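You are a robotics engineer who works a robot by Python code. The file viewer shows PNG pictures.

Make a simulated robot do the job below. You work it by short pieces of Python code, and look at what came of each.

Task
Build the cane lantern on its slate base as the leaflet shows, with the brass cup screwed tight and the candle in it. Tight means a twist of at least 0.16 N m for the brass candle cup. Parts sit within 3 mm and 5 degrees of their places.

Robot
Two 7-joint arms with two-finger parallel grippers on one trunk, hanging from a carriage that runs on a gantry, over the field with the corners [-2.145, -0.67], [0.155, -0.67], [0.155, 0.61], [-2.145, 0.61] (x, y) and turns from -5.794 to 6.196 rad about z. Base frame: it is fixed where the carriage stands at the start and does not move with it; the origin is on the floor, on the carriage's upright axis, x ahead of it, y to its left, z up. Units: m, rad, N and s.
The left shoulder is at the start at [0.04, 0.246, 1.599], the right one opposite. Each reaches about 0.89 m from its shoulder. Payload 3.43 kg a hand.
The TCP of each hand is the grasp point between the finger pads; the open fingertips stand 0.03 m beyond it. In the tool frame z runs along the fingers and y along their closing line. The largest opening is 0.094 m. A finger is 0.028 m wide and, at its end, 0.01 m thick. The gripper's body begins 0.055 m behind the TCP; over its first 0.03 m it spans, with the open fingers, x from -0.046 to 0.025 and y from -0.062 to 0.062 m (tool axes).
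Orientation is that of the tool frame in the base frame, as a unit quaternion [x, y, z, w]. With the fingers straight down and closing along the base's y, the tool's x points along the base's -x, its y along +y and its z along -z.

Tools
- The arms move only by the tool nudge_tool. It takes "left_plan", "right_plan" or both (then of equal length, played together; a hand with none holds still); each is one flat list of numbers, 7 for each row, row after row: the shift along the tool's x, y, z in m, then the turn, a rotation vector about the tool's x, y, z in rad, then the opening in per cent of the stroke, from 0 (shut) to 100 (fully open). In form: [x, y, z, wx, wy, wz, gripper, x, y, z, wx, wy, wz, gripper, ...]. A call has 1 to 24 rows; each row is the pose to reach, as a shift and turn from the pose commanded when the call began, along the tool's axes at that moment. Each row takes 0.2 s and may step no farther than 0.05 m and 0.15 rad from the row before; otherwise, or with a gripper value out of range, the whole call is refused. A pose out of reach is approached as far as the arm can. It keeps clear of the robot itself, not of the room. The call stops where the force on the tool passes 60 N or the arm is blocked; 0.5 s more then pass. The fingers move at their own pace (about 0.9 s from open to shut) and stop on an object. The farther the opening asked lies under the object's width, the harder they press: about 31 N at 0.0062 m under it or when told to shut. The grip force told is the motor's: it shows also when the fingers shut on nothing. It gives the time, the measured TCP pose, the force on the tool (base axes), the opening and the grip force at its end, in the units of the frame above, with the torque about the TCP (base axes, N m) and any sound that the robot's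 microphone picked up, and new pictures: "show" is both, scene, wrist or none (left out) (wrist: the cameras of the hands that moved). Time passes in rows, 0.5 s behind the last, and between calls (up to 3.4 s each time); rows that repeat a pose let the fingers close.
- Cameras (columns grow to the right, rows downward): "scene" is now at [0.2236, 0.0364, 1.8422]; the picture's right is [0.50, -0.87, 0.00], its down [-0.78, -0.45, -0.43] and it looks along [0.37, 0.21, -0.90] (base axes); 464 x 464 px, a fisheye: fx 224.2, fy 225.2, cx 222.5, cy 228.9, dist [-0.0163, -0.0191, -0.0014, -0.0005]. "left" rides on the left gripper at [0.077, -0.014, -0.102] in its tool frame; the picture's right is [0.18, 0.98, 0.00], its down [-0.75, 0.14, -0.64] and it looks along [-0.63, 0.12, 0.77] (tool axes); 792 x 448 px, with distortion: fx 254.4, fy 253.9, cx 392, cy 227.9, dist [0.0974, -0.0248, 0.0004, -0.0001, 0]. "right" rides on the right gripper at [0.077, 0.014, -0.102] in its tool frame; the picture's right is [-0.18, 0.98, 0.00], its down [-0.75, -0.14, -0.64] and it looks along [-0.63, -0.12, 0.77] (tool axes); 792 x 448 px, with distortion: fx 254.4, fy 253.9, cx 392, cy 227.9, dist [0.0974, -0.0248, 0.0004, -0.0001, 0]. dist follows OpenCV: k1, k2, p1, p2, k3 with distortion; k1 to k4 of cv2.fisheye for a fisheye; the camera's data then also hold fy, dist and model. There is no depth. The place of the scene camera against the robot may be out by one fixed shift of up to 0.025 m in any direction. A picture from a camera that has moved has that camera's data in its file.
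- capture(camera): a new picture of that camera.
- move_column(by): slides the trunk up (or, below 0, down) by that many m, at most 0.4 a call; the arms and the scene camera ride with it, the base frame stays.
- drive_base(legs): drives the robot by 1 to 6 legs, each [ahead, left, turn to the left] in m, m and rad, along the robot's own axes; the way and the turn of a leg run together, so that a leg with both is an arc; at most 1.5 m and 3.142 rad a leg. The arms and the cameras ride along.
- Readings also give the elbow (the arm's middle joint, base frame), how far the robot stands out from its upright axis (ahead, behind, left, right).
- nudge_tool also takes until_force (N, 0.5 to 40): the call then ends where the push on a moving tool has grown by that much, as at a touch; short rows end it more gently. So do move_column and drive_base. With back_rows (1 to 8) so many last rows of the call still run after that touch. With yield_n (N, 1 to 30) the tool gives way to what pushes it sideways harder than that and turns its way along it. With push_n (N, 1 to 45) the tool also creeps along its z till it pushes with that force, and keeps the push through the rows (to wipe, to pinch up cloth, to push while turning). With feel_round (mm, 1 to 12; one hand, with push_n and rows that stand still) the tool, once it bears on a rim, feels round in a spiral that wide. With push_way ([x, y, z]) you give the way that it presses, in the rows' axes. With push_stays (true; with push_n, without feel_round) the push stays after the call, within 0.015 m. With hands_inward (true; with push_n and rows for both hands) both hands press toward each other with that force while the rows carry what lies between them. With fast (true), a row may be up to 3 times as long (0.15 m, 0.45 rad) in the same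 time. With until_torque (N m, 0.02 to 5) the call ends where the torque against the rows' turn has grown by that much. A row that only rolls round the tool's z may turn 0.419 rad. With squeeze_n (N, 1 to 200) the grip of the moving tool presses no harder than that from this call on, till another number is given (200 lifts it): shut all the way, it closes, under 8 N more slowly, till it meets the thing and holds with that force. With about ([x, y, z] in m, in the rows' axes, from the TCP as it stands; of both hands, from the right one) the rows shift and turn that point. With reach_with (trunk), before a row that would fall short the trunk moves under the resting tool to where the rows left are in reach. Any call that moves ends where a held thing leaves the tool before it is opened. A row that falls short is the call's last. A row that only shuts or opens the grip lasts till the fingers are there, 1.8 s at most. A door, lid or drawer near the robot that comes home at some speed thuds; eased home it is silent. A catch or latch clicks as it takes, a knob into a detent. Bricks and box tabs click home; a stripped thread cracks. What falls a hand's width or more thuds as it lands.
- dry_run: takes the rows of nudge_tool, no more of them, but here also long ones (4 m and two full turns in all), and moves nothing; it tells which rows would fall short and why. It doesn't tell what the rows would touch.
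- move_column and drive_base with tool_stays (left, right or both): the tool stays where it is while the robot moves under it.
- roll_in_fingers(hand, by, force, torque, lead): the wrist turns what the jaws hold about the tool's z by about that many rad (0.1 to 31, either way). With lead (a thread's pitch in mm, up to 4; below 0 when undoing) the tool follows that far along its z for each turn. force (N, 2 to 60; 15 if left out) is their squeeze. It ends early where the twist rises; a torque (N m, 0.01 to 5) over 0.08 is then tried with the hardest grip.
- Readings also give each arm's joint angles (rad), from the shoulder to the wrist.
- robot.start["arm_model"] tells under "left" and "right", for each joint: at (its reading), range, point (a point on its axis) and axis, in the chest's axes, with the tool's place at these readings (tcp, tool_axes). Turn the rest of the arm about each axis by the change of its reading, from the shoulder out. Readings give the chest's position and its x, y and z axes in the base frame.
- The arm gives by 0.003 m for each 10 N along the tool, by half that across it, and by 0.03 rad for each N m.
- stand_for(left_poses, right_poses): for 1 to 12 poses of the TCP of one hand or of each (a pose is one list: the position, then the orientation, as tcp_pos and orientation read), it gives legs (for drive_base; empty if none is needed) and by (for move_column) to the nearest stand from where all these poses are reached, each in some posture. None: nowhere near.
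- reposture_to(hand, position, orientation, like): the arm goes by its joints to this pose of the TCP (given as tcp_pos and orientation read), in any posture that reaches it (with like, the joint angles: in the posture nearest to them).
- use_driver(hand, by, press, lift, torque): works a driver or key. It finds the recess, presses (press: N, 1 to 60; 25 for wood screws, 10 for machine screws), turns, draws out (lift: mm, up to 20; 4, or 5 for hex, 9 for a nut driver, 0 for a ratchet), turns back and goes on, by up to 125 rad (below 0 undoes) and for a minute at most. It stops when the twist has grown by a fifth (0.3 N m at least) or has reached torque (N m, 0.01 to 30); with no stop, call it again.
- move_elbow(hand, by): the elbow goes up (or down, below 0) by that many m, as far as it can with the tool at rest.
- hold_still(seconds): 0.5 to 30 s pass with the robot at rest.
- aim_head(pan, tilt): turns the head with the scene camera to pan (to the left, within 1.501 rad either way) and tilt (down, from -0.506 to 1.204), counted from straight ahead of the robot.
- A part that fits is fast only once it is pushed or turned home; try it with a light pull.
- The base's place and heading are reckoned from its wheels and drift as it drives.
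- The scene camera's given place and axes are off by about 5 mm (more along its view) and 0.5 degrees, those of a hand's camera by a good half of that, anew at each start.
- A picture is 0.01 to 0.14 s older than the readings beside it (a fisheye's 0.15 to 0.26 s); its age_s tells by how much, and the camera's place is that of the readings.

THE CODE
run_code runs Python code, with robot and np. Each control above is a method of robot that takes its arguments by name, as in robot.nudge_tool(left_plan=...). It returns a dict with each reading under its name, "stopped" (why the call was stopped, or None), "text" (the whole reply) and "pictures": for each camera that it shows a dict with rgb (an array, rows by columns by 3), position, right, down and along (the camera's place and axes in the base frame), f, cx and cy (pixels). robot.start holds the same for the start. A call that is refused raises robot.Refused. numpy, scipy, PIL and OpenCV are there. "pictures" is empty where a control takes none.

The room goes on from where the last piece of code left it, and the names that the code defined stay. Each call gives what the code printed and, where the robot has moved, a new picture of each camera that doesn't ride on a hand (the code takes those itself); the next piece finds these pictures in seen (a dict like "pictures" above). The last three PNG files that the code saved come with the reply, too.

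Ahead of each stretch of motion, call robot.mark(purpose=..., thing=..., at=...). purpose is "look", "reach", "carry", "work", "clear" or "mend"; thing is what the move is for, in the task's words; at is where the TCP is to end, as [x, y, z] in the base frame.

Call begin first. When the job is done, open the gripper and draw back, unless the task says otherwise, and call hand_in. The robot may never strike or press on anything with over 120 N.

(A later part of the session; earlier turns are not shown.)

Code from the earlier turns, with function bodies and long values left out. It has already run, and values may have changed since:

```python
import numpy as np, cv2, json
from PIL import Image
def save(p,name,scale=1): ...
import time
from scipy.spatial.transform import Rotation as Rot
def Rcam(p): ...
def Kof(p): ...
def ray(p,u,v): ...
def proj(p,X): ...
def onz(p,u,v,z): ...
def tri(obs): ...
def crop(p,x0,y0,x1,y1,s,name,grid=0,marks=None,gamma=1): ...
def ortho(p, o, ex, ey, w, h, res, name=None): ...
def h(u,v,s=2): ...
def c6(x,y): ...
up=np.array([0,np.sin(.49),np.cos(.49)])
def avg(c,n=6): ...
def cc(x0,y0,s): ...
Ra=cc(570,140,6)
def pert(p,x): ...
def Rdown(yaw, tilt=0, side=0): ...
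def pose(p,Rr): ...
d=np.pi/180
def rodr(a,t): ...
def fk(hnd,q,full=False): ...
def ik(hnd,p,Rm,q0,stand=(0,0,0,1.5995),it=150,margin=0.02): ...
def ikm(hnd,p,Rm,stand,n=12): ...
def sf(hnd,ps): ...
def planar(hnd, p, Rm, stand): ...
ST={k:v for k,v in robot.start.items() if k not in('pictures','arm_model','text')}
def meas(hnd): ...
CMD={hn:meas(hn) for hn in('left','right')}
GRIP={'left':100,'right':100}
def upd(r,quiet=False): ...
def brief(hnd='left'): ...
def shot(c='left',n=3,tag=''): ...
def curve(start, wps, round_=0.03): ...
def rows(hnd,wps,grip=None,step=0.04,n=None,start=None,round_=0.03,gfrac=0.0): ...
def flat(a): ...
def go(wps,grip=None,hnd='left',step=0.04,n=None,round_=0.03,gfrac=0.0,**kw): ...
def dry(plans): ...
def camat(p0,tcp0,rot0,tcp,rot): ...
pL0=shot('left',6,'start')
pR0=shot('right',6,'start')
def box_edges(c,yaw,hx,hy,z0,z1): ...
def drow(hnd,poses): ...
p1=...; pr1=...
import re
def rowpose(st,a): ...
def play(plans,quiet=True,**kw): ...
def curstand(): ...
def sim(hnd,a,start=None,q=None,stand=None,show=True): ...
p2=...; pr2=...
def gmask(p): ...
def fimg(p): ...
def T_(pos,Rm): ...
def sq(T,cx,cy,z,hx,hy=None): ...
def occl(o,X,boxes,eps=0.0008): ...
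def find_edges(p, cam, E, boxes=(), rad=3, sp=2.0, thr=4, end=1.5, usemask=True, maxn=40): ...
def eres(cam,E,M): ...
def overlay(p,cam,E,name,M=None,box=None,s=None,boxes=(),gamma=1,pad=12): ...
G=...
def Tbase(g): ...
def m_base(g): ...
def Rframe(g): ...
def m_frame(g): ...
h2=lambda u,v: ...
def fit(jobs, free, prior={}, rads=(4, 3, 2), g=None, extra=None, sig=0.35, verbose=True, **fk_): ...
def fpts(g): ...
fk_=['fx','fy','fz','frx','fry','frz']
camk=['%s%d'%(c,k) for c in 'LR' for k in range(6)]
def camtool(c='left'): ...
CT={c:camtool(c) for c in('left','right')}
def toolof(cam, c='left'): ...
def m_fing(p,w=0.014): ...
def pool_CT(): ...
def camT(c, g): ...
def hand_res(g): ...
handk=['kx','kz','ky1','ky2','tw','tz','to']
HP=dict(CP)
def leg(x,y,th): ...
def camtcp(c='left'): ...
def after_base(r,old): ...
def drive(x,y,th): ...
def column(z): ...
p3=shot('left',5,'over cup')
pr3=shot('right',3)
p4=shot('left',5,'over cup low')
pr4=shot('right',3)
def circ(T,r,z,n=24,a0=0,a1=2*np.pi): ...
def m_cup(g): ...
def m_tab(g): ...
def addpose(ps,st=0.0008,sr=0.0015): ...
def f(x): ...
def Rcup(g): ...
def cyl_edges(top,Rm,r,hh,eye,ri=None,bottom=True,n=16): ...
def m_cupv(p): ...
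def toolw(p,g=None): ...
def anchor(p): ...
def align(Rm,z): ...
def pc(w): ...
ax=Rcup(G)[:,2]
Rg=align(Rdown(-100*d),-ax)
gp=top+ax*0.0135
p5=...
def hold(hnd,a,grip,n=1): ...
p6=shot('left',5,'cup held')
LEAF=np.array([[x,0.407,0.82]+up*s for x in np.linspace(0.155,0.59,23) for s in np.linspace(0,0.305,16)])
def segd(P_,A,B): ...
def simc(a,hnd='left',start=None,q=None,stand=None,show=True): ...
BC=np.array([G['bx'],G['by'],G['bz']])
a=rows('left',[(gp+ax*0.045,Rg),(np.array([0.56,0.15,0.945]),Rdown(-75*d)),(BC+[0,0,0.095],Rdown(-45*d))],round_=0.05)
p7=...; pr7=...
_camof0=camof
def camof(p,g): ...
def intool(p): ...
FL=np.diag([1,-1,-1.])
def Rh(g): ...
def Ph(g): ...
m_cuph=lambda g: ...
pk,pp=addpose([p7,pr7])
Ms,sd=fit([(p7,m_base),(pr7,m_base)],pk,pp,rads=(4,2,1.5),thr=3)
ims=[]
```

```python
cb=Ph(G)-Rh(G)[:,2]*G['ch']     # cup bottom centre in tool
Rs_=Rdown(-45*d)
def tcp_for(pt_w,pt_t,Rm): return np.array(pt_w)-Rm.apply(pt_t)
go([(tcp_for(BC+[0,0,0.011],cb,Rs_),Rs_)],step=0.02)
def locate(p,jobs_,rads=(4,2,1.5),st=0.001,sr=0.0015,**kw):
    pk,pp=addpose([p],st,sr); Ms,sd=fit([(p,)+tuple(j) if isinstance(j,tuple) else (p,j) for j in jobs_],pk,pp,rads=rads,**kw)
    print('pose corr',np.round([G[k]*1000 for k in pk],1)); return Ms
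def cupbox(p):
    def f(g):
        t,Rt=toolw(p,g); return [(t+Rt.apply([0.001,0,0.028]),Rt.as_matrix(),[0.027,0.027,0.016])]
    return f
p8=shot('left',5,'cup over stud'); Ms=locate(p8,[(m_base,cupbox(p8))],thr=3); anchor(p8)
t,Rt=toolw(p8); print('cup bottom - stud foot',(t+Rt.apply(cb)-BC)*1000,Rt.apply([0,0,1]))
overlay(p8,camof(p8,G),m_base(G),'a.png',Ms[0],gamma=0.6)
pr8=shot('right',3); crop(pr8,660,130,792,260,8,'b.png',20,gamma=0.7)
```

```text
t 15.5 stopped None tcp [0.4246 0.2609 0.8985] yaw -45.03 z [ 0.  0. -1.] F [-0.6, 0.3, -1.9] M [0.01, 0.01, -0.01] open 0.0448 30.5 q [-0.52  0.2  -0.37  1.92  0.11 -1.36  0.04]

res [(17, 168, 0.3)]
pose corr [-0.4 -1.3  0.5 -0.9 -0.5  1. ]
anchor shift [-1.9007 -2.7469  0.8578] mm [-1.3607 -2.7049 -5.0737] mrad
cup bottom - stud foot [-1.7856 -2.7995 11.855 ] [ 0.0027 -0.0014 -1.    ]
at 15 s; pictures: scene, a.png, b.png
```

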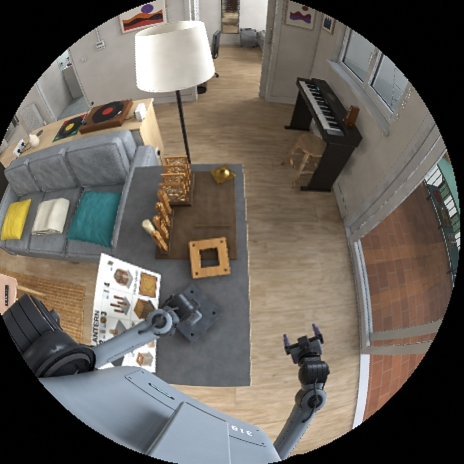

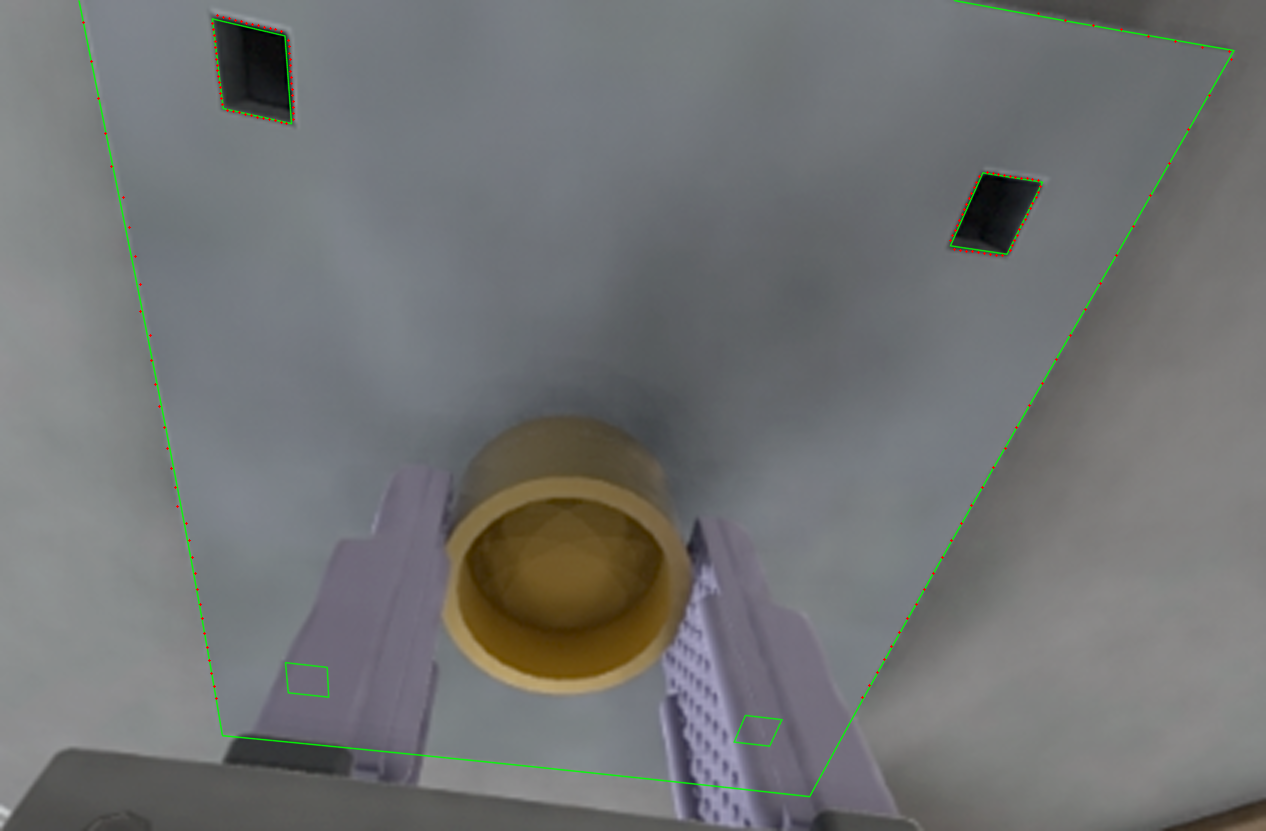

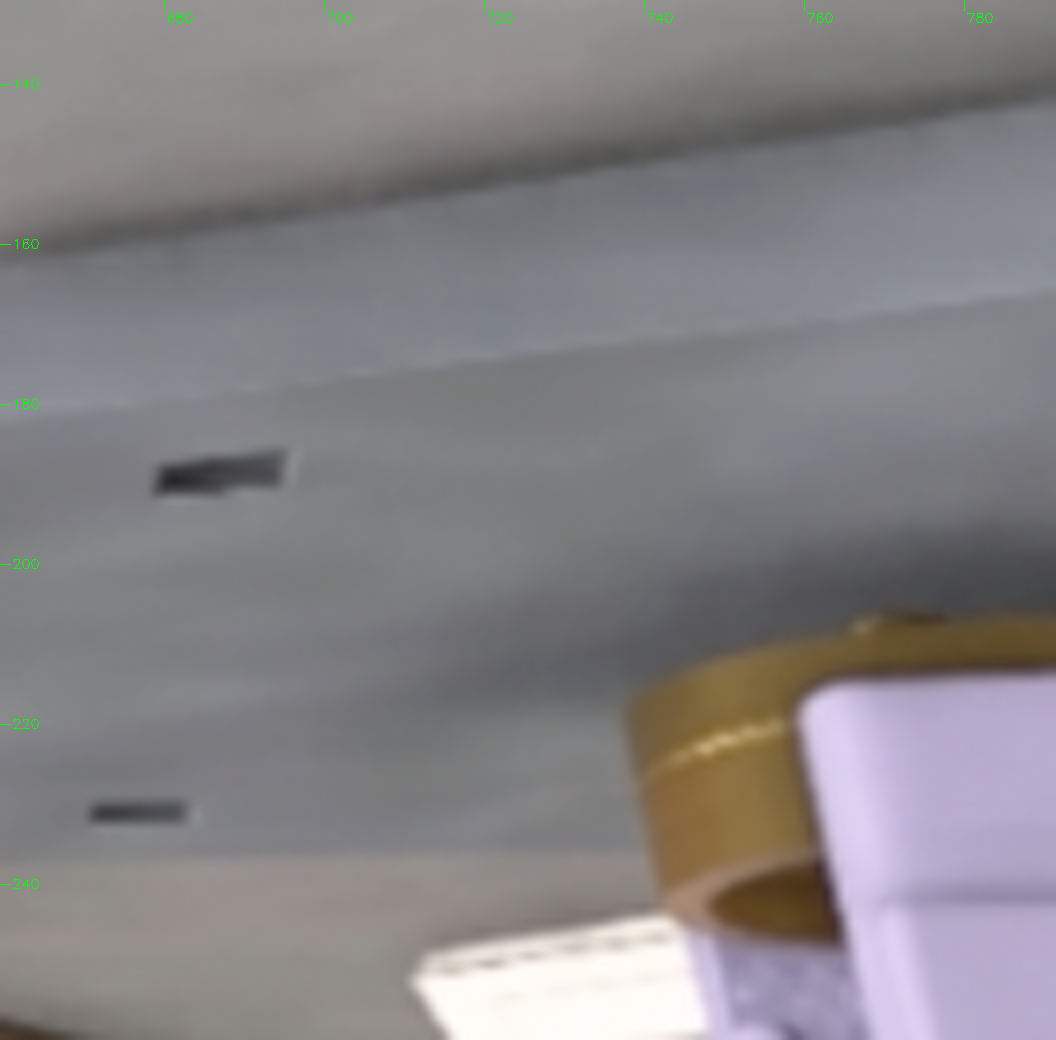

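```python
class Track(dict):
    def __init__(s,*a): super().__init__(*a); s.used=set()
    def __getitem__(s,k): s.used.add(k); return dict.__getitem__(s,k)
    def get(s,k,dv=None): s.used.add(k); return dict.get(s,k,dv)
def intr(q,c,g):
    q['f']=q['f']*(1+g.get(c+'f',0.)); q['fy']=q['fy']*(1+g.get(c+'f',0.)); q['cx']=q['cx']+100*g.get(c+'cx',0.); q['cy']=q['cy']+100*g.get(c+'cy',0.)
    k=np.array(q['dist'],float); k[0]+=g.get(c+'k1',0.); k[1]+=g.get(c+'k2',0.); q['dist']=k; return q
if '_camT0' not in globals(): _camT0=camT
def camT(c,g): return intr(_camT0(c,g),c[0].upper(),g)
def camof(p,g):
    return camT(p['cam'],g) if p.get('intool') else intr(_camof0(p,g),p['cam'][0].upper(),g)
def fit(jobs,free,prior={},rads=(4,3,2),g=None,extra=None,sig=0.35,verbose=True,iters=6,**fk_):
    g=G if g is None else g
    pr_={k:(v if isinstance(v,tuple) else (g[k],v)) for k,v in prior.items() if k in free}
    idx={k:i for i,k in enumerate(free)}; n=len(free)
    for rad in rads:
        Ms=[]
        for j in jobs:
            p,mf=j[:2]; bx=j[2](g) if len(j)>2 and j[2] else ()
            Ms.append(find_edges(p,camof(p,g),mf(g),bx,rad=rad,**fk_))
        blocks=[((lambda gg,j=j,M=M: eres(camof(j[0],gg),j[1](gg),M)/sig),True) for j,M in zip(jobs,Ms)]
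        if extra: blocks.append(((lambda gg:np.array(extra(gg),float)),False))
        Js=[]
        for fn,rob in blocks:
            tg=Track(g); r0=fn(tg); ks=[k for k in free if k in tg.used]; J=np.zeros((len(r0),n))
            for k in ks:
                gg=dict(g); gg[k]+=1e-5; J[:,idx[k]]=(fn(gg)-r0)/1e-5
            Js.append(J)
        for it in range(iters):
            H=np.eye(n)*1e-2; b=np.zeros(n); rs_=[]
            for (fn,rob),J in zip(blocks,Js):
                r=fn(g); rs_.append(r); w=0.36/(1+r*r/2) if rob else np.ones(len(r))
                H+=J.T@(J*w[:,None]); b+=J.T@(w*r)
            for k,(m,s) in pr_.items(): H[idx[k],idx[k]]+=1/s**2; b[idx[k]]+=(g[k]-m)/s**2
            dx=-np.linalg.solve(H,b)
            for k in free: g[k]+=dx[idx[k]]
    sd=dict(zip(free,np.sqrt(np.diag(np.linalg.inv(H)))))
    if verbose:
        s_=' '.join('%s=%.4f(%.4f)'%(k,g[k],sd[k]) for k in free if not re.match(r'p\d+_',k))
        if s_: print(s_)
        print('res',[(j[0]['id'],len(r),round(float(np.median(np.abs(r))*sig),2)) for j,r in zip(jobs,rs_) if len(r)])
    return Ms,sd
ik_=[c+k for c in 'LR' for k in('f','cx','cy','k1','k2')]
for k in ik_: G[k]=0.
IP={c+k:(0.,s) for c in 'LR' for k,s in(('f',0.005),('cx',0.01),('cy',0.01),('k1',0.01),('k2',0.005))}
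def m_stud(p):
    eye=camof(p,G)['position']
    return lambda g: cyl_edges(np.array([g['bx'],g['by'],g['bz']+g['sth']]),np.eye(3),g['str'],g['sth'],eye,n=4)[4:]
G.update(sth=0.006,str=0.004)
pool_CT()
GJ=[(p,m_base) for p in (pL0,pR0,p1,pr1,pr2,pr3,pr4)]+[(p,m_base,cupbox(p)) for p in(p7,p8)]+[(p,m_frame) for p in (pL0,pR0,p1,pr1,p2,p3,p4,pr3,p5,p6)]+[(p,m_cupv(p)) for p in (pR0,p2,p3,p4,p5)]
def stud_res(g):
    X=[g['bx'],g['by'],g['bz']+0.003]; b7=cc(630,130,7)
    return list((proj(camof(pr4,g),X)-b7(1009,556))/0.5)+list((proj(camof(pr3,g),X)-h2(1508,262))/0.5)+list((proj(camof(pr1,g),X)-h2(1198,184))/0.5)
ps={j[0]['id']:j[0] for j in GJ}.values(); pk,pp=addpose(ps)
gfree=['bx','by','byaw','bz','bh','hs','hw','fh','fi','fw']+fk_+camk+handk+['cx','cy','cz','cr','ci','crx','cry','ch','s1x','s1y','s1t']
Gs=dict(G); t0=time.time()
Ms,sd=fit(GJ,gfree+pk,{**HP,**pp},rads=(2,1.5),extra=lambda g:hand_res(g)+stud_res(g),thr=3); print(time.time()-t0,np.round(stud_res(G),1)); Ga=dict(G)
Ms,sd=fit(GJ,gfree+ik_+pk,{**HP,**pp,**IP},rads=(2,1.5),extra=lambda g:hand_res(g)+stud_res(g),thr=3); print(np.round(stud_res(G),1),np.round(hand_res(G),1))
for p in ps: print(p['id'],np.round([G['p%d_%d'%(p['id'],k)]*1000 for k in range(6)],1))
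```

```text
CT [ 0.0777 -0.014  -0.1016] [0.0007 0.0008 0.0008] 16 [[0.1834, 0.983, -0.0002], [-0.7538, 0.1406, -0.6419], [-0.631, 0.1179, 0.7668]]
bx=0.4254(0.0005) by=0.2638(0.0005) byaw=-0.7578(0.0012) bz=0.8468(0.0007) bh=0.0845(0.0001) hs=0.0608(0.0001) hw=0.0054(0.0000) fh=0.0778(0.0001) fi=0.0397(0.0001) fw=0.0056(0.0000) fx=0.6580(0.0006) fy=0.1991(0.0005) fz=0.8452(0.0007) frx=-0.0151(0.0018) fry=-0.1365(0.0016) frz=0.1323(0.0014) L0=-0.0018(0.0002) L1=0.0012(0.0004) L2=0.0001(0.0008) L3=0.0020(0.0011) L4=0.0044(0.0011) L5=0.0005(0.0009) R0=0.0010(0.0002) R1=0.0001(0.0004) R2=-0.0036(0.0008) R3=0.0007(0.0011) R4=0.0008(0.0010) R5=0.0011(0.0008) kx=0.0248(0.0005) kz=-0.0644(0.0007) ky1=0.0216(0.0002) ky2=0.0393(0.0004) tw=0.0137(0.0001) tz=0.0298(0.0006) to=0.0008(0.0002) cx=0.6454(0.0006) cy=0.0633(0.0005) cz=0.8516(0.0008) cr=0.0229(0.0001) ci=0.0194(0.0001) crx=0.1758(0.0046) cry=-0.1441(0.0035) ch=0.0267(0.0004) s1x=-0.0003(0.0006) s1y=-0.0002(0.0006) s1t=-0.0028(0.0010)
res [(0, 181, 0.09), (1, 110, 0.23), (3, 182, 0.14), (4, 190, 0.2), (6, 105, 0.2), (9, 109, 0.35), (11, 97, 0.21), (15, 158, 0.13), (17, 172, 0.12), (0, 37, 0.11), (1, 176, 0.12), (3, 69, 0.12), (4, 140, 0.15), (5, 354, 0.1), (8, 108, 0.1), (10, 134, 0.12), (9, 152, 0.2), (13, 119, 0.19), (14, 115, 0.13), (1, 72, 0.29), (5, 57, 0.14), (8, 135, 0.1), (10, 182, 0.12), (13, 224, 0.16)]
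5.953483581542969 [ 0.1  0.  -3.5  0.8 -0.   0.4]
bx=0.4255(0.0006) by=0.2638(0.0005) byaw=-0.7584(0.0013) bz=0.8470(0.0007) bh=0.0843(0.0001) hs=0.0607(0.0001) hw=0.0053(0.0000) fh=0.0777(0.0001) fi=0.0396(0.0001) fw=0.0056(0.0000) fx=0.6578(0.0006) fy=0.1990(0.0006) fz=0.8455(0.0007) frx=-0.0163(0.0020) fry=-0.1355(0.0017) frz=0.1320(0.0015) L0=-0.0015(0.0002) L1=0.0012(0.0004) L2=-0.0003(0.0009) L3=0.0003(0.0020) L4=0.0036(0.0014) L5=0.0004(0.0009) R0=0.0006(0.0002) R1=0.0002(0.0004) R2=-0.0044(0.0009) R3=0.0022(0.0022) R4=0.0003(0.0019) R5=0.0014(0.0009) kx=0.0256(0.0005) kz=-0.0651(0.0008) ky1=0.0213(0.0002) ky2=0.0389(0.0004) tw=0.0137(0.0001) tz=0.0297(0.0006) to=0.0008(0.0002) cx=0.6451(0.0007) cy=0.0635(0.0006) cz=0.8522(0.0008) cr=0.0228(0.0001) ci=0.0193(0.0001) crx=0.1751(0.0047) cry=-0.1432(0.0035) ch=0.0266(0.0004) s1x=-0.0004(0.0006) s1y=-0.0002(0.0006) s1t=-0.0027(0.0010) Lf=0.0013(0.0023) Lcx=0.0024(0.0025) Lcy=0.0034(0.0046) Lk1=0.0012(0.0035) Lk2=-0.0008(0.0022) Rf=0.0069(0.0027) Rcx=-0.0094(0.0048) Rcy=-0.0021(0.0051) Rk1=-0.0039(0.0037) Rk2=0.0017(0.0013)
res [(0, 181, 0.1), (1, 110, 0.23), (3, 182, 0.15), (4, 190, 0.16), (6, 105, 0.19), (9, 109, 0.4), (11, 96, 0.21), (15, 157, 0.11), (17, 172, 0.11), (0, 37, 0.11), (1, 177, 0.13), (3, 69, 0.12), (4, 141, 0.11), (5, 358, 0.11), (8, 108, 0.09), (10, 134, 0.12), (9, 152, 0.19), (13, 119, 0.2), (14, 115, 0.13), (1, 72, 0.28), (5, 57, 0.16), (8, 135, 0.1), (10, 182, 0.12), (13, 224, 0.16)]
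[ 0.4 -0.  -2.9  0.7  0.   0.4] [-0.2  0.   0.3  0.9  0.2 -0.3  0.1 -0.8  0.   0.1  0.  -0.7  0.4  0.4 -0.2  0.2  0.3  1.1  0.5 -2.6 -0.7 -0.1 -0.2  1.3 -0.5  0.2  0.3 -1.5  0.3  0.1 -1.1
  1.2 -0.7 -0.1  0.1  1.4 -0.1 -1.1 -0.5  0.4]
0 [ 0.1  0.5 -0.1  0.7  0.1 -0.2]
1 [ 0.6  1.  -0.8  1.9 -0.1  1.3]
3 [-0.2 -0.  -0.8  0.   0.3  0. ]
4 [-0.6 -1.1  0.2  0.5  0.2 -0. ]
6 [ 0.3 -0.3 -0.2 -0.6 -0.2 -1.1]
9 [-0.4  0.5 -0.3 -0.6  0.2 -0.9]
11 [-0.2 -0.3  0.3  0.1 -0.6  0.3]
15 [ 0.6 -0.1  0.6 -0.6 -1.  -0.3]
17 [-0.3 -0.6  0.4 -0.5 -0.2  0.6]
5 [-0.3 -0.1  0.3  0.5  0.1 -0.4]
8 [ 0.5  0.3 -1.1  0.5 -0.5 -0.6]
10 [-0.9  0.7  1.3  0.5  0.3 -1.4]
13 [-0.1  0.3  0.5 -0.4 -0.6  2.2]
14 [ 0.6 -0.8 -0.4 -0.5 -0.3  0.4]
at 15 s; pictures: none, as the robot has not moved
```

```python
G.update(Ga); BC=np.array([G['bx'],G['by'],G['bz']])
Ms,sd=fit([(intool(p8),m_cuph)],['hx','hy','hz','hrx','hry'],{},rads=(2,1.5),thr=3); cb=Ph(G)-Rh(G)[:,2]*G['ch']; print(cb)
anchor(p8); t,Rt=toolw(p8); print('cup bottom - stud foot',(t+Rt.apply(cb)-BC)*1000,Rt.apply([0,0,1]))
go([(tcp_for(BC+[0,0,0.0085],cb,Rs_),Rs_)],step=0.02)
p9=shot('left',5,'cup over stud 2'); Ms=locate(p9,[(m_base,cupbox(p9))],thr=3); anchor(p9)
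t,Rt=toolw(p9); print('cup bottom - stud foot',(t+Rt.apply(cb)-BC)*1000,Rt.apply([0,0,1]))
```

```text
hx=0.0016(0.0001) hy=-0.0000(0.0000) hz=0.0140(0.0002) hrx=-0.0008(0.0037) hry=-0.0064(0.0026)
res [(1017, 227, 0.14)]
[ 0.0014 -0.      0.0407]
anchor shift [-0.0219 -0.0524 -0.1213] mm [0.5911 1.3451 2.3867] mrad
cup bottom - stud foot [-1.8269 -2.6722 12.1001] [ 0.0014 -0.0008 -1.    ]
t 16.1 stopped None tcp [0.4274 0.2646 0.8941] yaw -44.56 z [-0.0011  0.0026 -1.    ] F [0.0, -0.8, -1.5] M [-0.01, 0.03, -0.01] open 0.0448 30.9 q [-0.53  0.18 -0.35  1.9   0.1  -1.35  0.04]
res [(19, 175, 0.12)]
pose corr [ 0.8 -1.3  0.5 -0.9 -0.6  2.2]
anchor shift [ 0.985   0.7131 -0.1974] mm [0.2998 0.096  6.2823] mrad
cup bottom - stud foot [0.975 0.719 8.303] [-0.0001  0.0003 -1.    ]
at 16 s; pictures: scene
```

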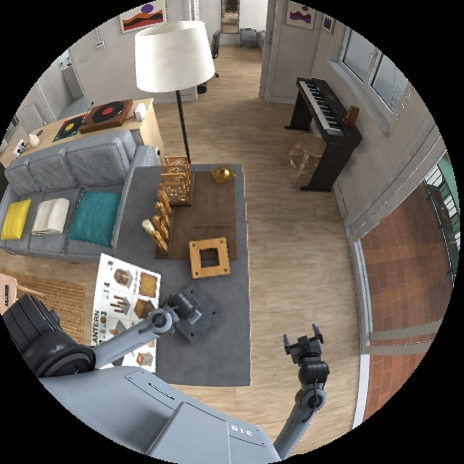

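```python
def down(depth,dxy=(0,0),st=0.001,force=3,hnd='left',Rm=None,lead=2,**kw):
    p0,R0_=CMD[hnd]; n=int(np.ceil(depth/st)); out=[]
    rv=(R0_.inv()*Rm).as_rotvec() if Rm is not None else np.zeros(3)
    for i in range(1,n+1):
        f=min(1,i/lead); out.append(np.r_[R0_.inv().apply([dxy[0]*f,dxy[1]*f,-depth*i/n]),rv*f,GRIP[hnd]])
    return play({hnd:np.array(out)},until_force=force,**kw)
robot.mark(purpose='carry',thing='brass candle cup',at=(BC+[0,0,0.046]).tolist())
r=down(0.007,(-0.0007,-0.0005),force=3)
p10=shot('left',5,'cup on stud'); Ms=locate(p10,[(m_base,cupbox(p10))],thr=3); anchor(p10)
Ms,sd=fit([(intool(p10),m_cuph)],['hx','hy','hz','hrx','hry'],{},rads=(2,1.5),thr=3); cb=Ph(G)-Rh(G)[:,2]*G['ch']; print(cb)
t,Rt=toolw(p10); print('cup bottom - stud foot',(t+Rt.apply(cb)-BC)*1000,Rt.apply([0,0,1]))
```

```text
stopped in row 4 (left hand): the force on the tool changed by as much as was asked; the commanded pose now lies on the row's line, as far along as the tool got
t 17.4 stopped stopped in row 4 (left hand): the force on the tool changed by as much as was asked; the commanded pose now lies on the row's line, as far along as the tool got tcp [0.4275 0.2636 0.8906] yaw -44.56 z [ 0.0008  0.0019 -1.    ] F [2.0, -0.2, -0.8] M [0.11, -0.06, -0.05] open 0.0445 30.5 q [-0.52  0.19 -0.36  1.9   0.1  -1.34  0.04]
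res [(20, 176, 0.12)]
pose corr [-0.1 -2.   1.1 -0.6 -0.6  1.3]
anchor shift [-1.1514 -0.7775  2.2146] mm [-1.519   0.3162 -1.7589] mrad
hx=0.0017(0.0001) hy=-0.0000(0.0000) hz=0.0142(0.0002) hrx=0.0033(0.0039) hry=-0.0021(0.0029)
res [(1020, 223, 0.15)]
[ 0.0017 -0.0001  0.0409]
cup bottom - stud foot [-0.2842  0.1356  5.0644] [ 0.0004  0.0003 -1.    ]
at 17 s; pictures: scene
```

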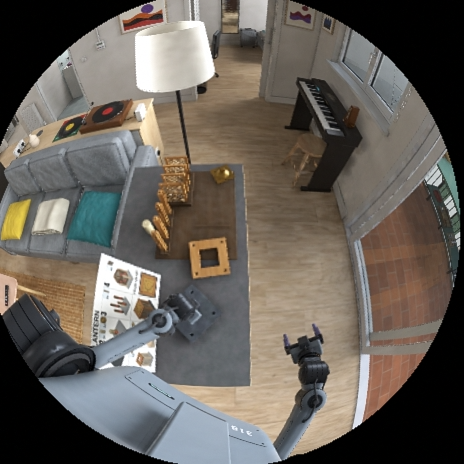

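```python
robot.mark(purpose='work',thing='brass candle cup',at=(BC+[0,0,0.042]).tolist())
angs=np.cumsum([0.07]+[0.145]*18+[0.07])
a=np.array([[0,0,0,0,0,t,0] for t in angs])
r=play({'left':a},push_n=5,about=[float(cb[0]),float(cb[1]),0.04],until_torque=0.2)
print(r['text'])
p11=shot('left',5,'cup half turn'); Ms=locate(p11,[(m_base,cupbox(p11))],thr=3,rads=(6,3,2,1.5)); anchor(p11)
Ms2,sd=fit([(intool(p11),m_cuph)],['hx','hy','hz','hrx','hry'],{},rads=(2,1.5),thr=3); cb=Ph(G)-Rh(G)[:,2]*G['ch']; print(cb)
t,Rt=toolw(p11); print('cup bottom - stud foot',(t+Rt.apply(cb)-BC)*1000,Rt.apply([0,0,1]))
overlay(p11,camof(p11,G),m_base(G),'a.png',Ms[0],gamma=0.6,box=(0,0,792,300),s=2)
```

```text
t 21.8 stopped None tcp [0.4252 0.2653 0.891 ] yaw 157.63 z [-0.0008  0.0063 -1.    ] F [2.7, 0.1, 4.0] M [-0.05, 0.01, 0.05] open 0.0441 29.0 q [-0.12  0.59 -0.72  1.83 -0.99 -1.16 -1.23]
time: 21.8
left_tcp_pos: [0.4252, 0.2653, 0.891]
left_orientation: [0.981, -0.194, -0.001, -0.003]
left_force: [2.7, 0.1, 4.0]
left_moment: [-0.05, 0.01, 0.05]
left_opening: 0.0441
left_gripper_force: 29.0
left_joint angles: [-0.124, 0.586, -0.716, 1.831, -0.988, -1.157, -1.23]
left_elbow: [0.3853, 0.5731, 1.2081]
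right_tcp_pos: [0.3249, -0.1211, 0.9915]
right_orientation: [-0.168, 0.942, -0.11, 0.268]
right_force: [0.3, -0.2, 0.1]
right_moment: [0.01, 0.05, 0.0]
right_opening: 0.0939
right_gripper_force: 0.1
right_joint angles: [-0.635, 0.115, 0.021, 2.133, -0.358, -0.88, -0.436]
right_elbow: [-0.1055, 0.0397, 1.2093]
left joints allow a turn about the tool's z of: [2.967, -4.538]
trunk travel left (down, up): [-0.652, 0.129]
robot x, y, heading: [0.1541, 0.2221, -0.516]
stands out: [0.379, 0.2, 0.5, 0.34]
chest position: [0.1541, 0.2213, 1.5003]
chest axes: [[0.8703, -0.4925, 0.0005], [0.4925, 0.8703, 0.0002], [-0.0005, 0.0, 1.0]]
head pan, tilt: [0.52, 1.129]
res [(21, 146, 0.17)]
pose corr [-0.1 -1.6 -0.4 -0.7  0.3  2.7]
anchor shift [-1.8307 -0.4217  1.1539] mm [-2.3074  1.326   0.3466] mrad
hx=0.0022(0.0001) hy=-0.0000(0.0001) hz=0.0140(0.0002) hrx=-0.0050(0.0039) hry=0.0033(0.0026)
res [(1021, 206, 0.15)]
[0.0023 0.0001 0.0408]
cup bottom - stud foot [-0.0074  0.3012  4.5448] [-0.0021  0.004  -1.    ]
at 22 s; pictures: scene, a.png
```

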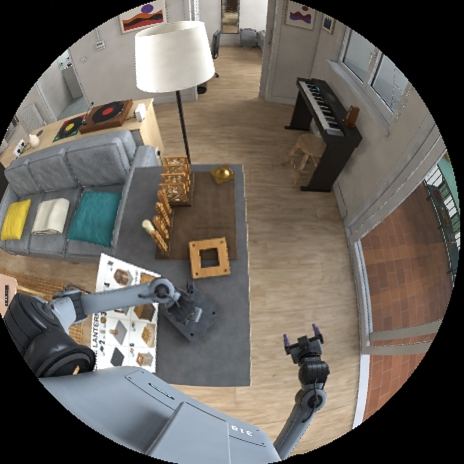

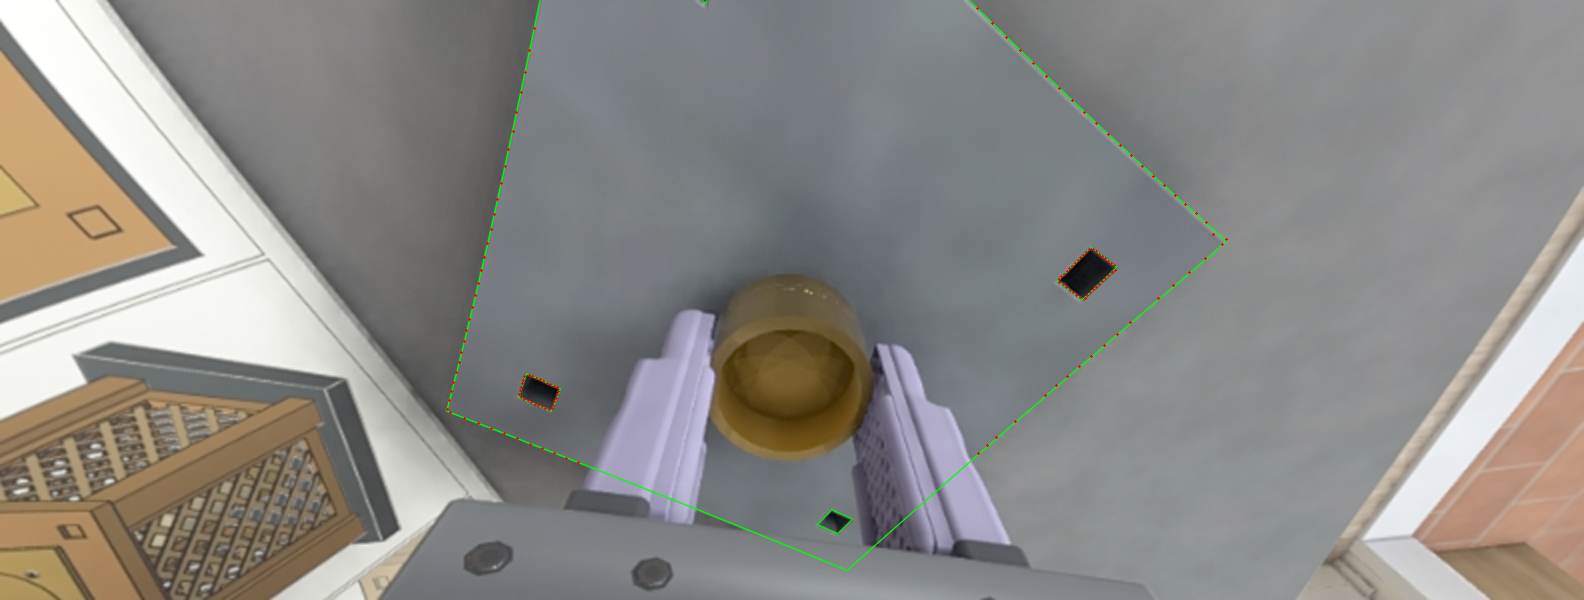

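```python
t,Rt=CMD['left']; sh=Rt.inv().apply([BC[0]-t[0],BC[1]-t[1],0]); print(sh)
a=np.array([[0,0,0,0,0,0,pc(0.054)],np.r_[sh*0.9,0,0,0,pc(0.054)]])
play({'left':a})
p12=shot('left',5,'cup released'); Ms=locate(p12,[(m_base,cupbox(p12))],thr=3); anchor(p12)
t,Rt=toolw(p12); print('tool axis - stud',(t+Rt.apply([0,0,0.025])-BC)*1000,Rt.apply([0,0,1]))
Ms2,sd=fit([(intool(p12),m_cuph)],['hx','hy','hz','hrx','hry'],{},rads=(5,3,2,1.5),thr=3); cb=Ph(G)-Rh(G)[:,2]*G['ch']; print(cb,(t+Rt.apply(cb)-BC)*1000)
overlay(p12,camT('left',G),m_cuph(G),'a.png',Ms2[0],gamma=0.6,pad=40)
```

```text
[ 0.0023  0.0003 -0.    ]
t 23.8 stopped None tcp [0.4237 0.2643 0.8886] yaw 157.74 z [-0.0008  0.0063 -1.    ] F [-0.6, -0.6, 0.8] M [0.04, 0.02, -0.02] open 0.0542 0.0 q [-0.12  0.58 -0.72  1.83 -0.98 -1.16 -1.23]
res [(22, 144, 0.17)]
pose corr [-0.5 -0.9  0.5 -1.1  0.6  0.7]
anchor shift [-1.7133 -0.3089 -1.2431] mm [ 0.165  -0.3076 -0.6725] mrad
tool axis - stud [-1.9585 -0.0961 19.0929] [-0.0018  0.0041 -1.    ]
hx=0.0015(0.0001) hy=-0.0013(0.0000) hz=0.0131(0.0001) hrx=-0.0068(0.0032) hry=0.0023(0.0025)
res [(1022, 265, 0.17)]
[ 0.0015 -0.0011  0.0398] [-0.1527  0.3767  4.2819]
at 24 s; pictures: scene, a.png
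```

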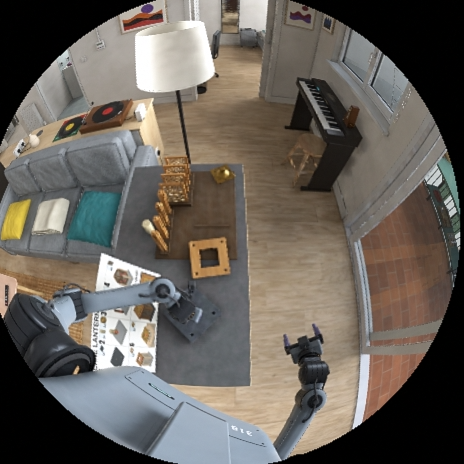

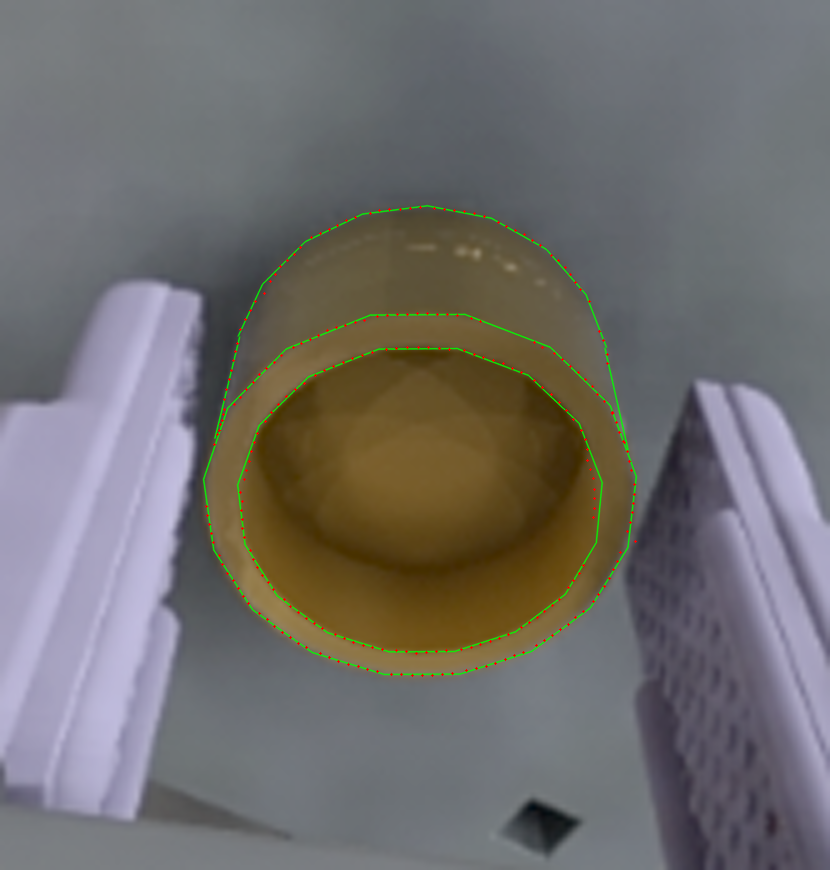

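```python
t,Rt=CMD['left']; sh=Rt.inv().apply([0.0019,0.0002,0])
play({'left':np.array([np.r_[sh,0,0,0,GRIP['left']]])})
p13=shot('left',3,'cup released 2')
Ms2,sd=fit([(intool(p13),m_cuph)],['hx','hy','hz','hrx','hry'],{},rads=(5,3,2,1.5),thr=3)
if np.hypot(G['hx'],G['hy'])<0.0013:
    r=robot.roll_in_fingers(hand='left',by=30,lead=1.25,torque=0.24,force=15); upd(r)
```

```text
t 24.3 stopped None tcp [0.4266 0.2649 0.8895] yaw 157.74 z [-0.0008  0.0063 -1.    ] F [-0.3, 0.7, -1.3] M [-0.02, 0.06, 0.02] open 0.0542 0.1 q [-0.12  0.59 -0.72  1.82 -0.98 -1.15 -1.24]
hx=-0.0001(0.0001) hy=0.0005(0.0000) hz=0.0121(0.0001) hrx=-0.0052(0.0031) hry=0.0012(0.0026)
res [(1023, 262, 0.18)]
time: 86.9
left_tcp_pos: [0.4254, 0.2653, 0.8847]
left_orientation: [-0.15, 0.989, -0.003, 0.004]
left_force: [-0.1, 0.1, 0.8]
left_mean force: [0.19, -0.12, -0.18]
left_moment: [0.0, 0.01, 0.04]
left_opening: 0.0679
left_gripper_force: 0.1
left_joint angles: [0.81, 0.672, -1.951, 1.834, -0.785, -0.777, -2.939]
left_elbow: [0.5724, 0.4833, 1.2956]
right_tcp_pos: [0.3243, -0.121, 0.9914]
right_orientation: [-0.168, 0.942, -0.11, 0.268]
right_force: [0.5, -0.4, 0.2]
right_mean force: [0.2, -0.07, 0.11]
right_moment: [-0.01, 0.01, 0.03]
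right_opening: 0.0939
right_gripper_force: 0.1
right_joint angles: [-0.635, 0.115, 0.021, 2.133, -0.358, -0.881, -0.436]
right_elbow: [-0.1055, 0.0397, 1.2093]
trunk travel left (down, up): [-0.652, 0.129]
robot x, y, heading: [0.1541, 0.2221, -0.516]
stands out: [0.379, 0.201, 0.512, 0.34]
chest position: [0.1537, 0.2213, 1.5003]
chest axes: [[0.8703, -0.4925, 0.0], [0.4925, 0.8703, 0.0], [0.0, 0.0, 1.0]]
head pan, tilt: [0.52, 1.129]
fingers rolled: 18.151
strokes: 7
at 87 s; pictures: scene
```

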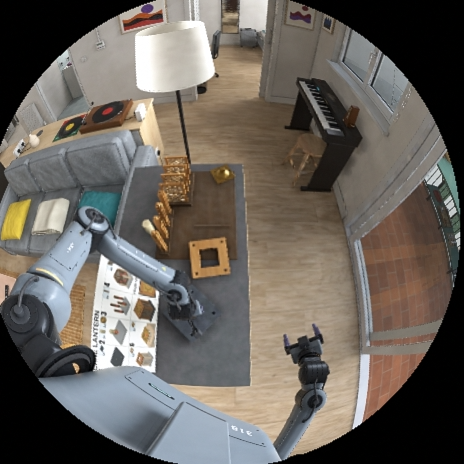

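```python
GRIP['left']=pc(ST['left_opening']); CMD['left']=meas('left'); print(r['stopped'])
def cupcheck(tag):
    p=shot('left',5,tag); Ms=locate(p,[(m_base,cupbox(p))],thr=3,rads=(6,3,2,1.5)); anchor(p); t,Rt=toolw(p)
    Ms2,sd=fit([(intool(p),m_cuph)],['hx','hy','hz','hrx','hry'],{},rads=(5,3,2,1.5),thr=3); cb=Ph(G)-Rh(G)[:,2]*G['ch']; print(cb,'cup bottom - stud foot',(t+Rt.apply(cb)-BC)*1000)
    overlay(p,camof(p,G),m_base(G),'a.png',Ms[0],gamma=0.6,box=(0,0,792,300),s=2); return p
p14=cupcheck('after strokes')
pr14=shot('right',3); crop(pr14,660,130,792,260,8,'b.png',20,gamma=0.7)
```

```text
None
res [(24, 145, 0.14)]
pose corr [ 0.1 -0.5  0.8 -1.5 -0.3  0.5]
anchor shift [ 0.5813 -0.8965  1.0526] mm [-1.8266 -1.3811  0.2631] mrad
hx=0.0009(0.0001) hy=-0.0001(0.0000) hz=0.0114(0.0001) hrx=-0.0058(0.0032) hry=0.0043(0.0026)
res [(1024, 257, 0.15)]
[0.001  0.0001 0.0382] cup bottom - stud foot [0.015  0.1413 0.7414]
at 87 s; pictures: a.png, b.png
```

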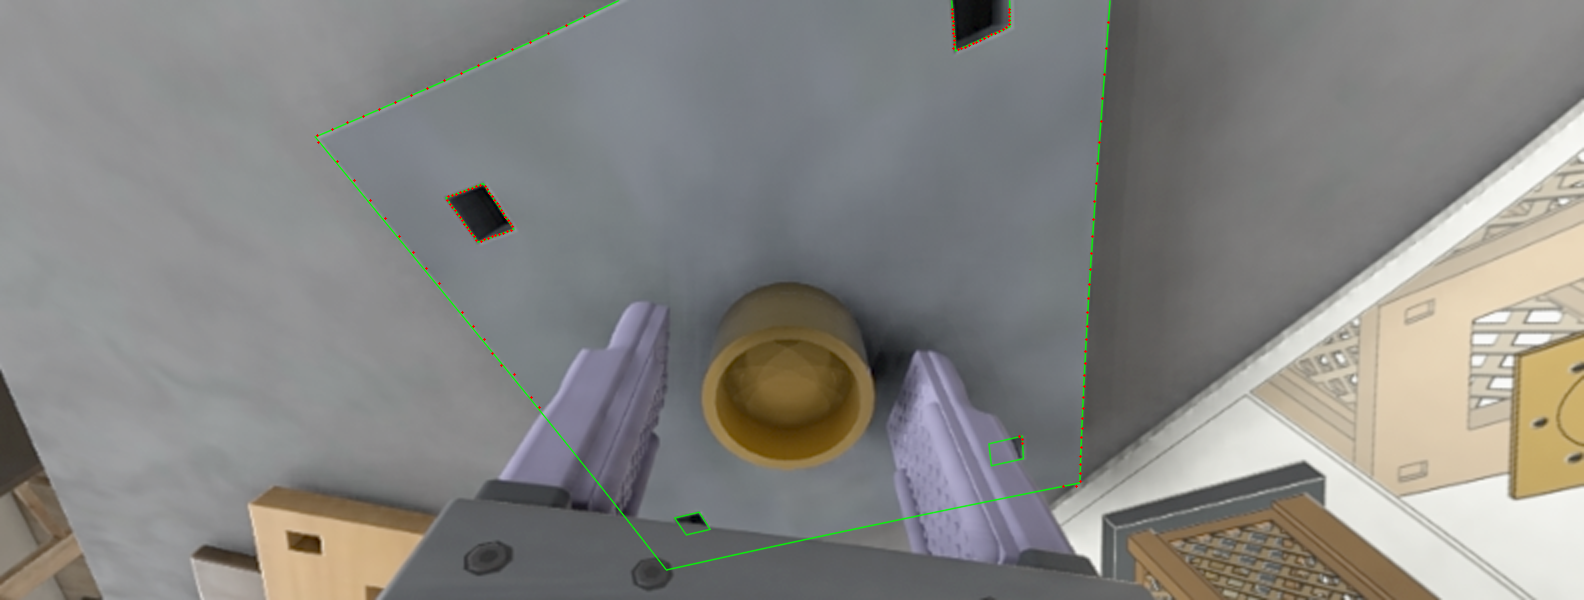

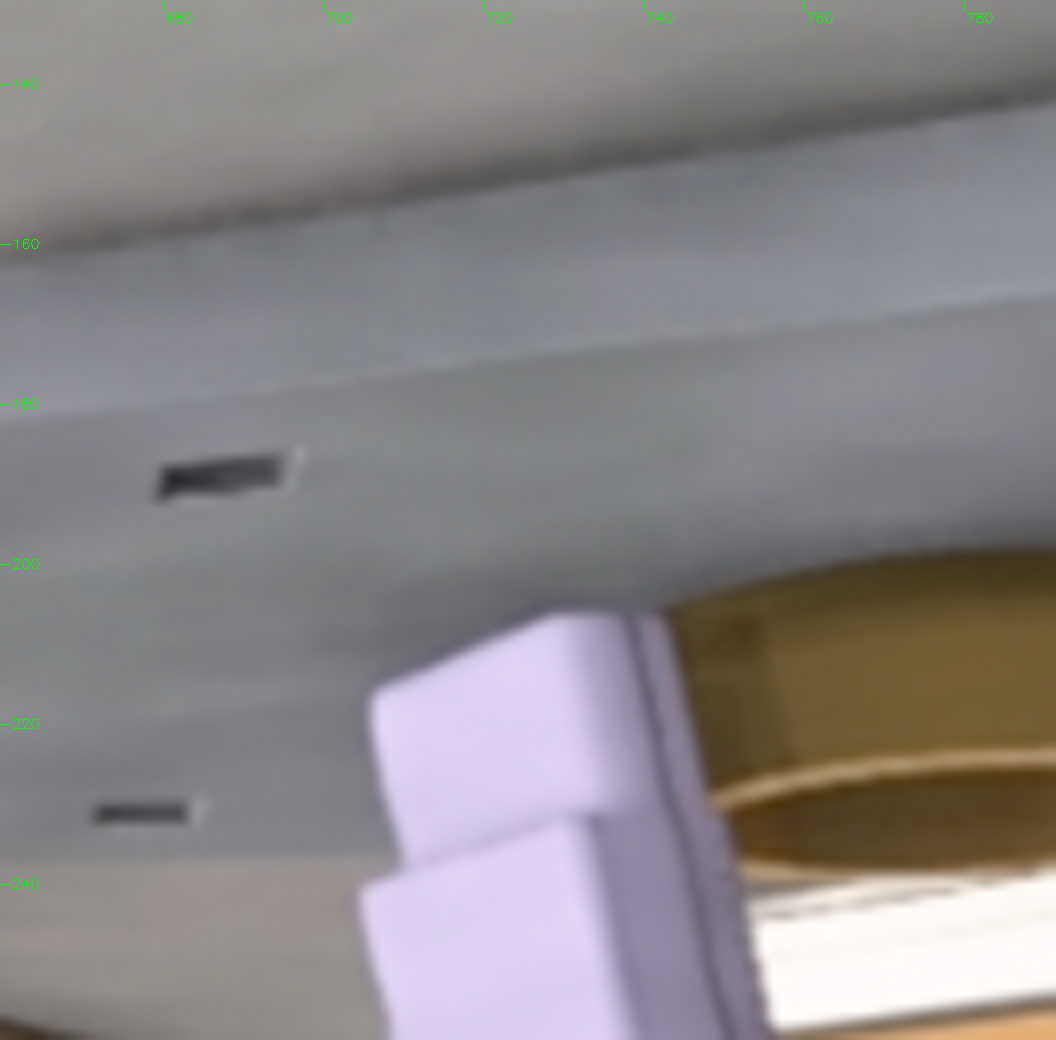

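```python
r=robot.roll_in_fingers(hand='left',by=10,lead=1.25,torque=0.24,force=15); upd(r)
GRIP['left']=pc(ST['left_opening']); CMD['left']=meas('left')
p15=cupcheck('tight?')
```

```text
time: 109.4
left_tcp_pos: [0.4249, 0.265, 0.8846]
left_orientation: [0.984, 0.18, 0.0, 0.002]
left_force: [0.1, 0.0, 0.2]
left_mean force: [-0.03, 0.13, -0.13]
left_moment: [0.03, -0.01, 0.03]
left_opening: 0.0679
left_gripper_force: 0.1
left_joint angles: [0.14, 0.703, -1.075, 1.813, -0.948, -1.019, -0.234]
left_elbow: [0.4538, 0.5637, 1.2269]
right_tcp_pos: [0.3243, -0.121, 0.9914]
right_orientation: [-0.168, 0.942, -0.11, 0.268]
right_force: [0.0, 0.1, -0.3]
right_mean force: [-0.08, 0.35, -0.11]
right_moment: [-0.01, 0.01, -0.01]
right_opening: 0.0939
right_gripper_force: 0.0
right_joint angles: [-0.635, 0.115, 0.021, 2.133, -0.358, -0.881, -0.436]
right_elbow: [-0.1055, 0.0397, 1.2093]
trunk travel left (down, up): [-0.652, 0.129]
robot x, y, heading: [0.1541, 0.2221, -0.516]
stands out: [0.379, 0.201, 0.525, 0.34]
chest position: [0.1537, 0.2213, 1.5003]
chest axes: [[0.8703, -0.4925, 0.0], [0.4925, 0.8703, 0.0], [0.0, 0.0, 1.0]]
head pan, tilt: [0.52, 1.129]
fingers rolled: 0.733
strokes: 2
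stopped: the twist at the wrist rose to the torque asked for
res [(26, 157, 0.14)]
pose corr [ 0.3 -1.7  0.5  0.3  0.1  2.1]
anchor shift [-0.3063 -1.1353  1.1274] mm [1.0294 0.8988 0.4956] mrad
hx=0.0008(0.0001) hy=0.0000(0.0000) hz=0.0117(0.0001) hrx=0.0001(0.0032) hry=-0.0006(0.0027)
res [(1026, 245, 0.17)]
[0.0008 0.     0.0384] cup bottom - stud foot [-0.0307  0.2362  0.4589]
at 109 s; pictures: scene, a.png
```

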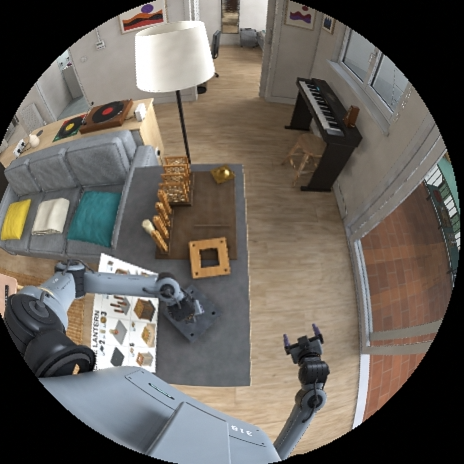

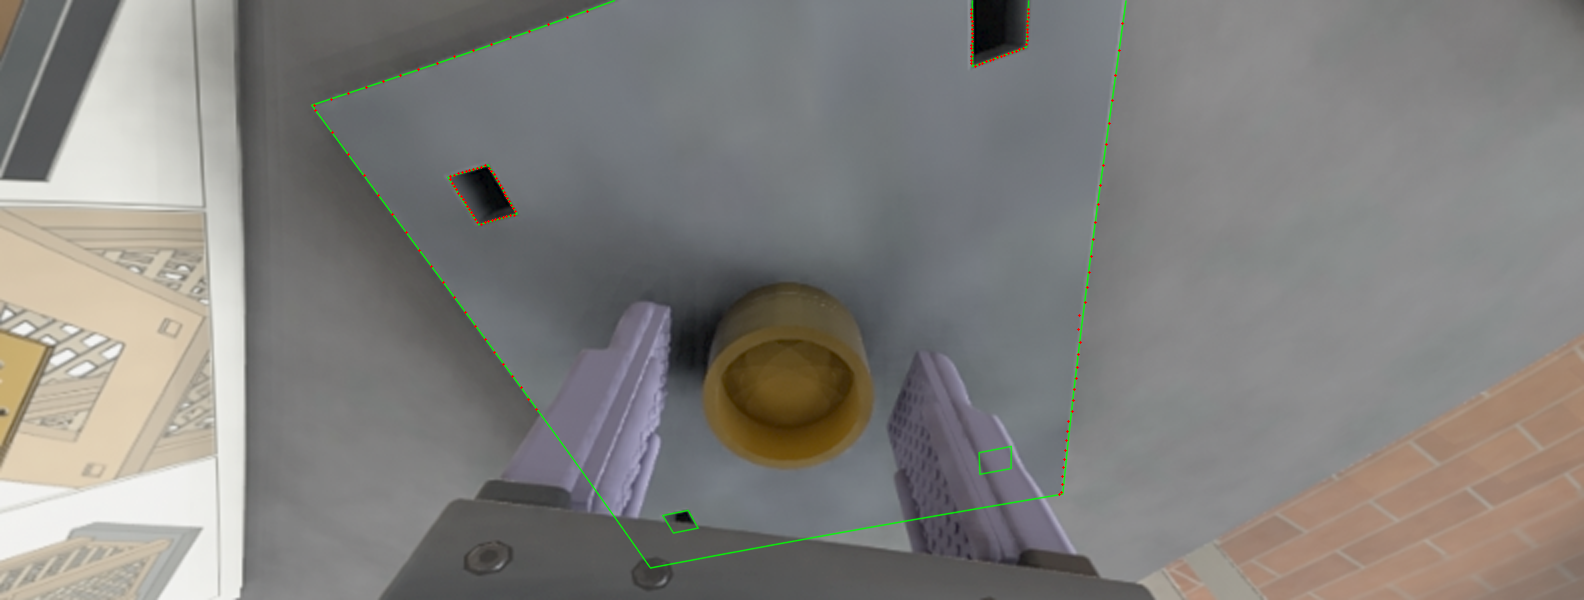

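```python
c7=camof(p7,G); cR=camof(pR0,G)
print('wick',tri([(c7,*h2(1546,664)),(cR,*Ra(686,562))]))
print('P1 tenon',tri([(cR,*Ra(990,665)),(camof(pr3,G),*h2(1278,618)),(camof(pr4,G),*h2(1291,732))]))
crop(p7,590,230,792,448,6,'a.png',20)
crop(pr3,570,205,680,320,10,'b.png',20)
crop(pr4,570,245,680,375,9,'c.png',20)
```

```text
wick (array([0.7925, 0.4783, 0.8977]), [0.2, 0.2])
P1 tenon (array([0.6945, 0.3949, 1.0219]), [0.3, 1.3, 1.2])
at 109 s; pictures: a.png, b.png, c.png
```

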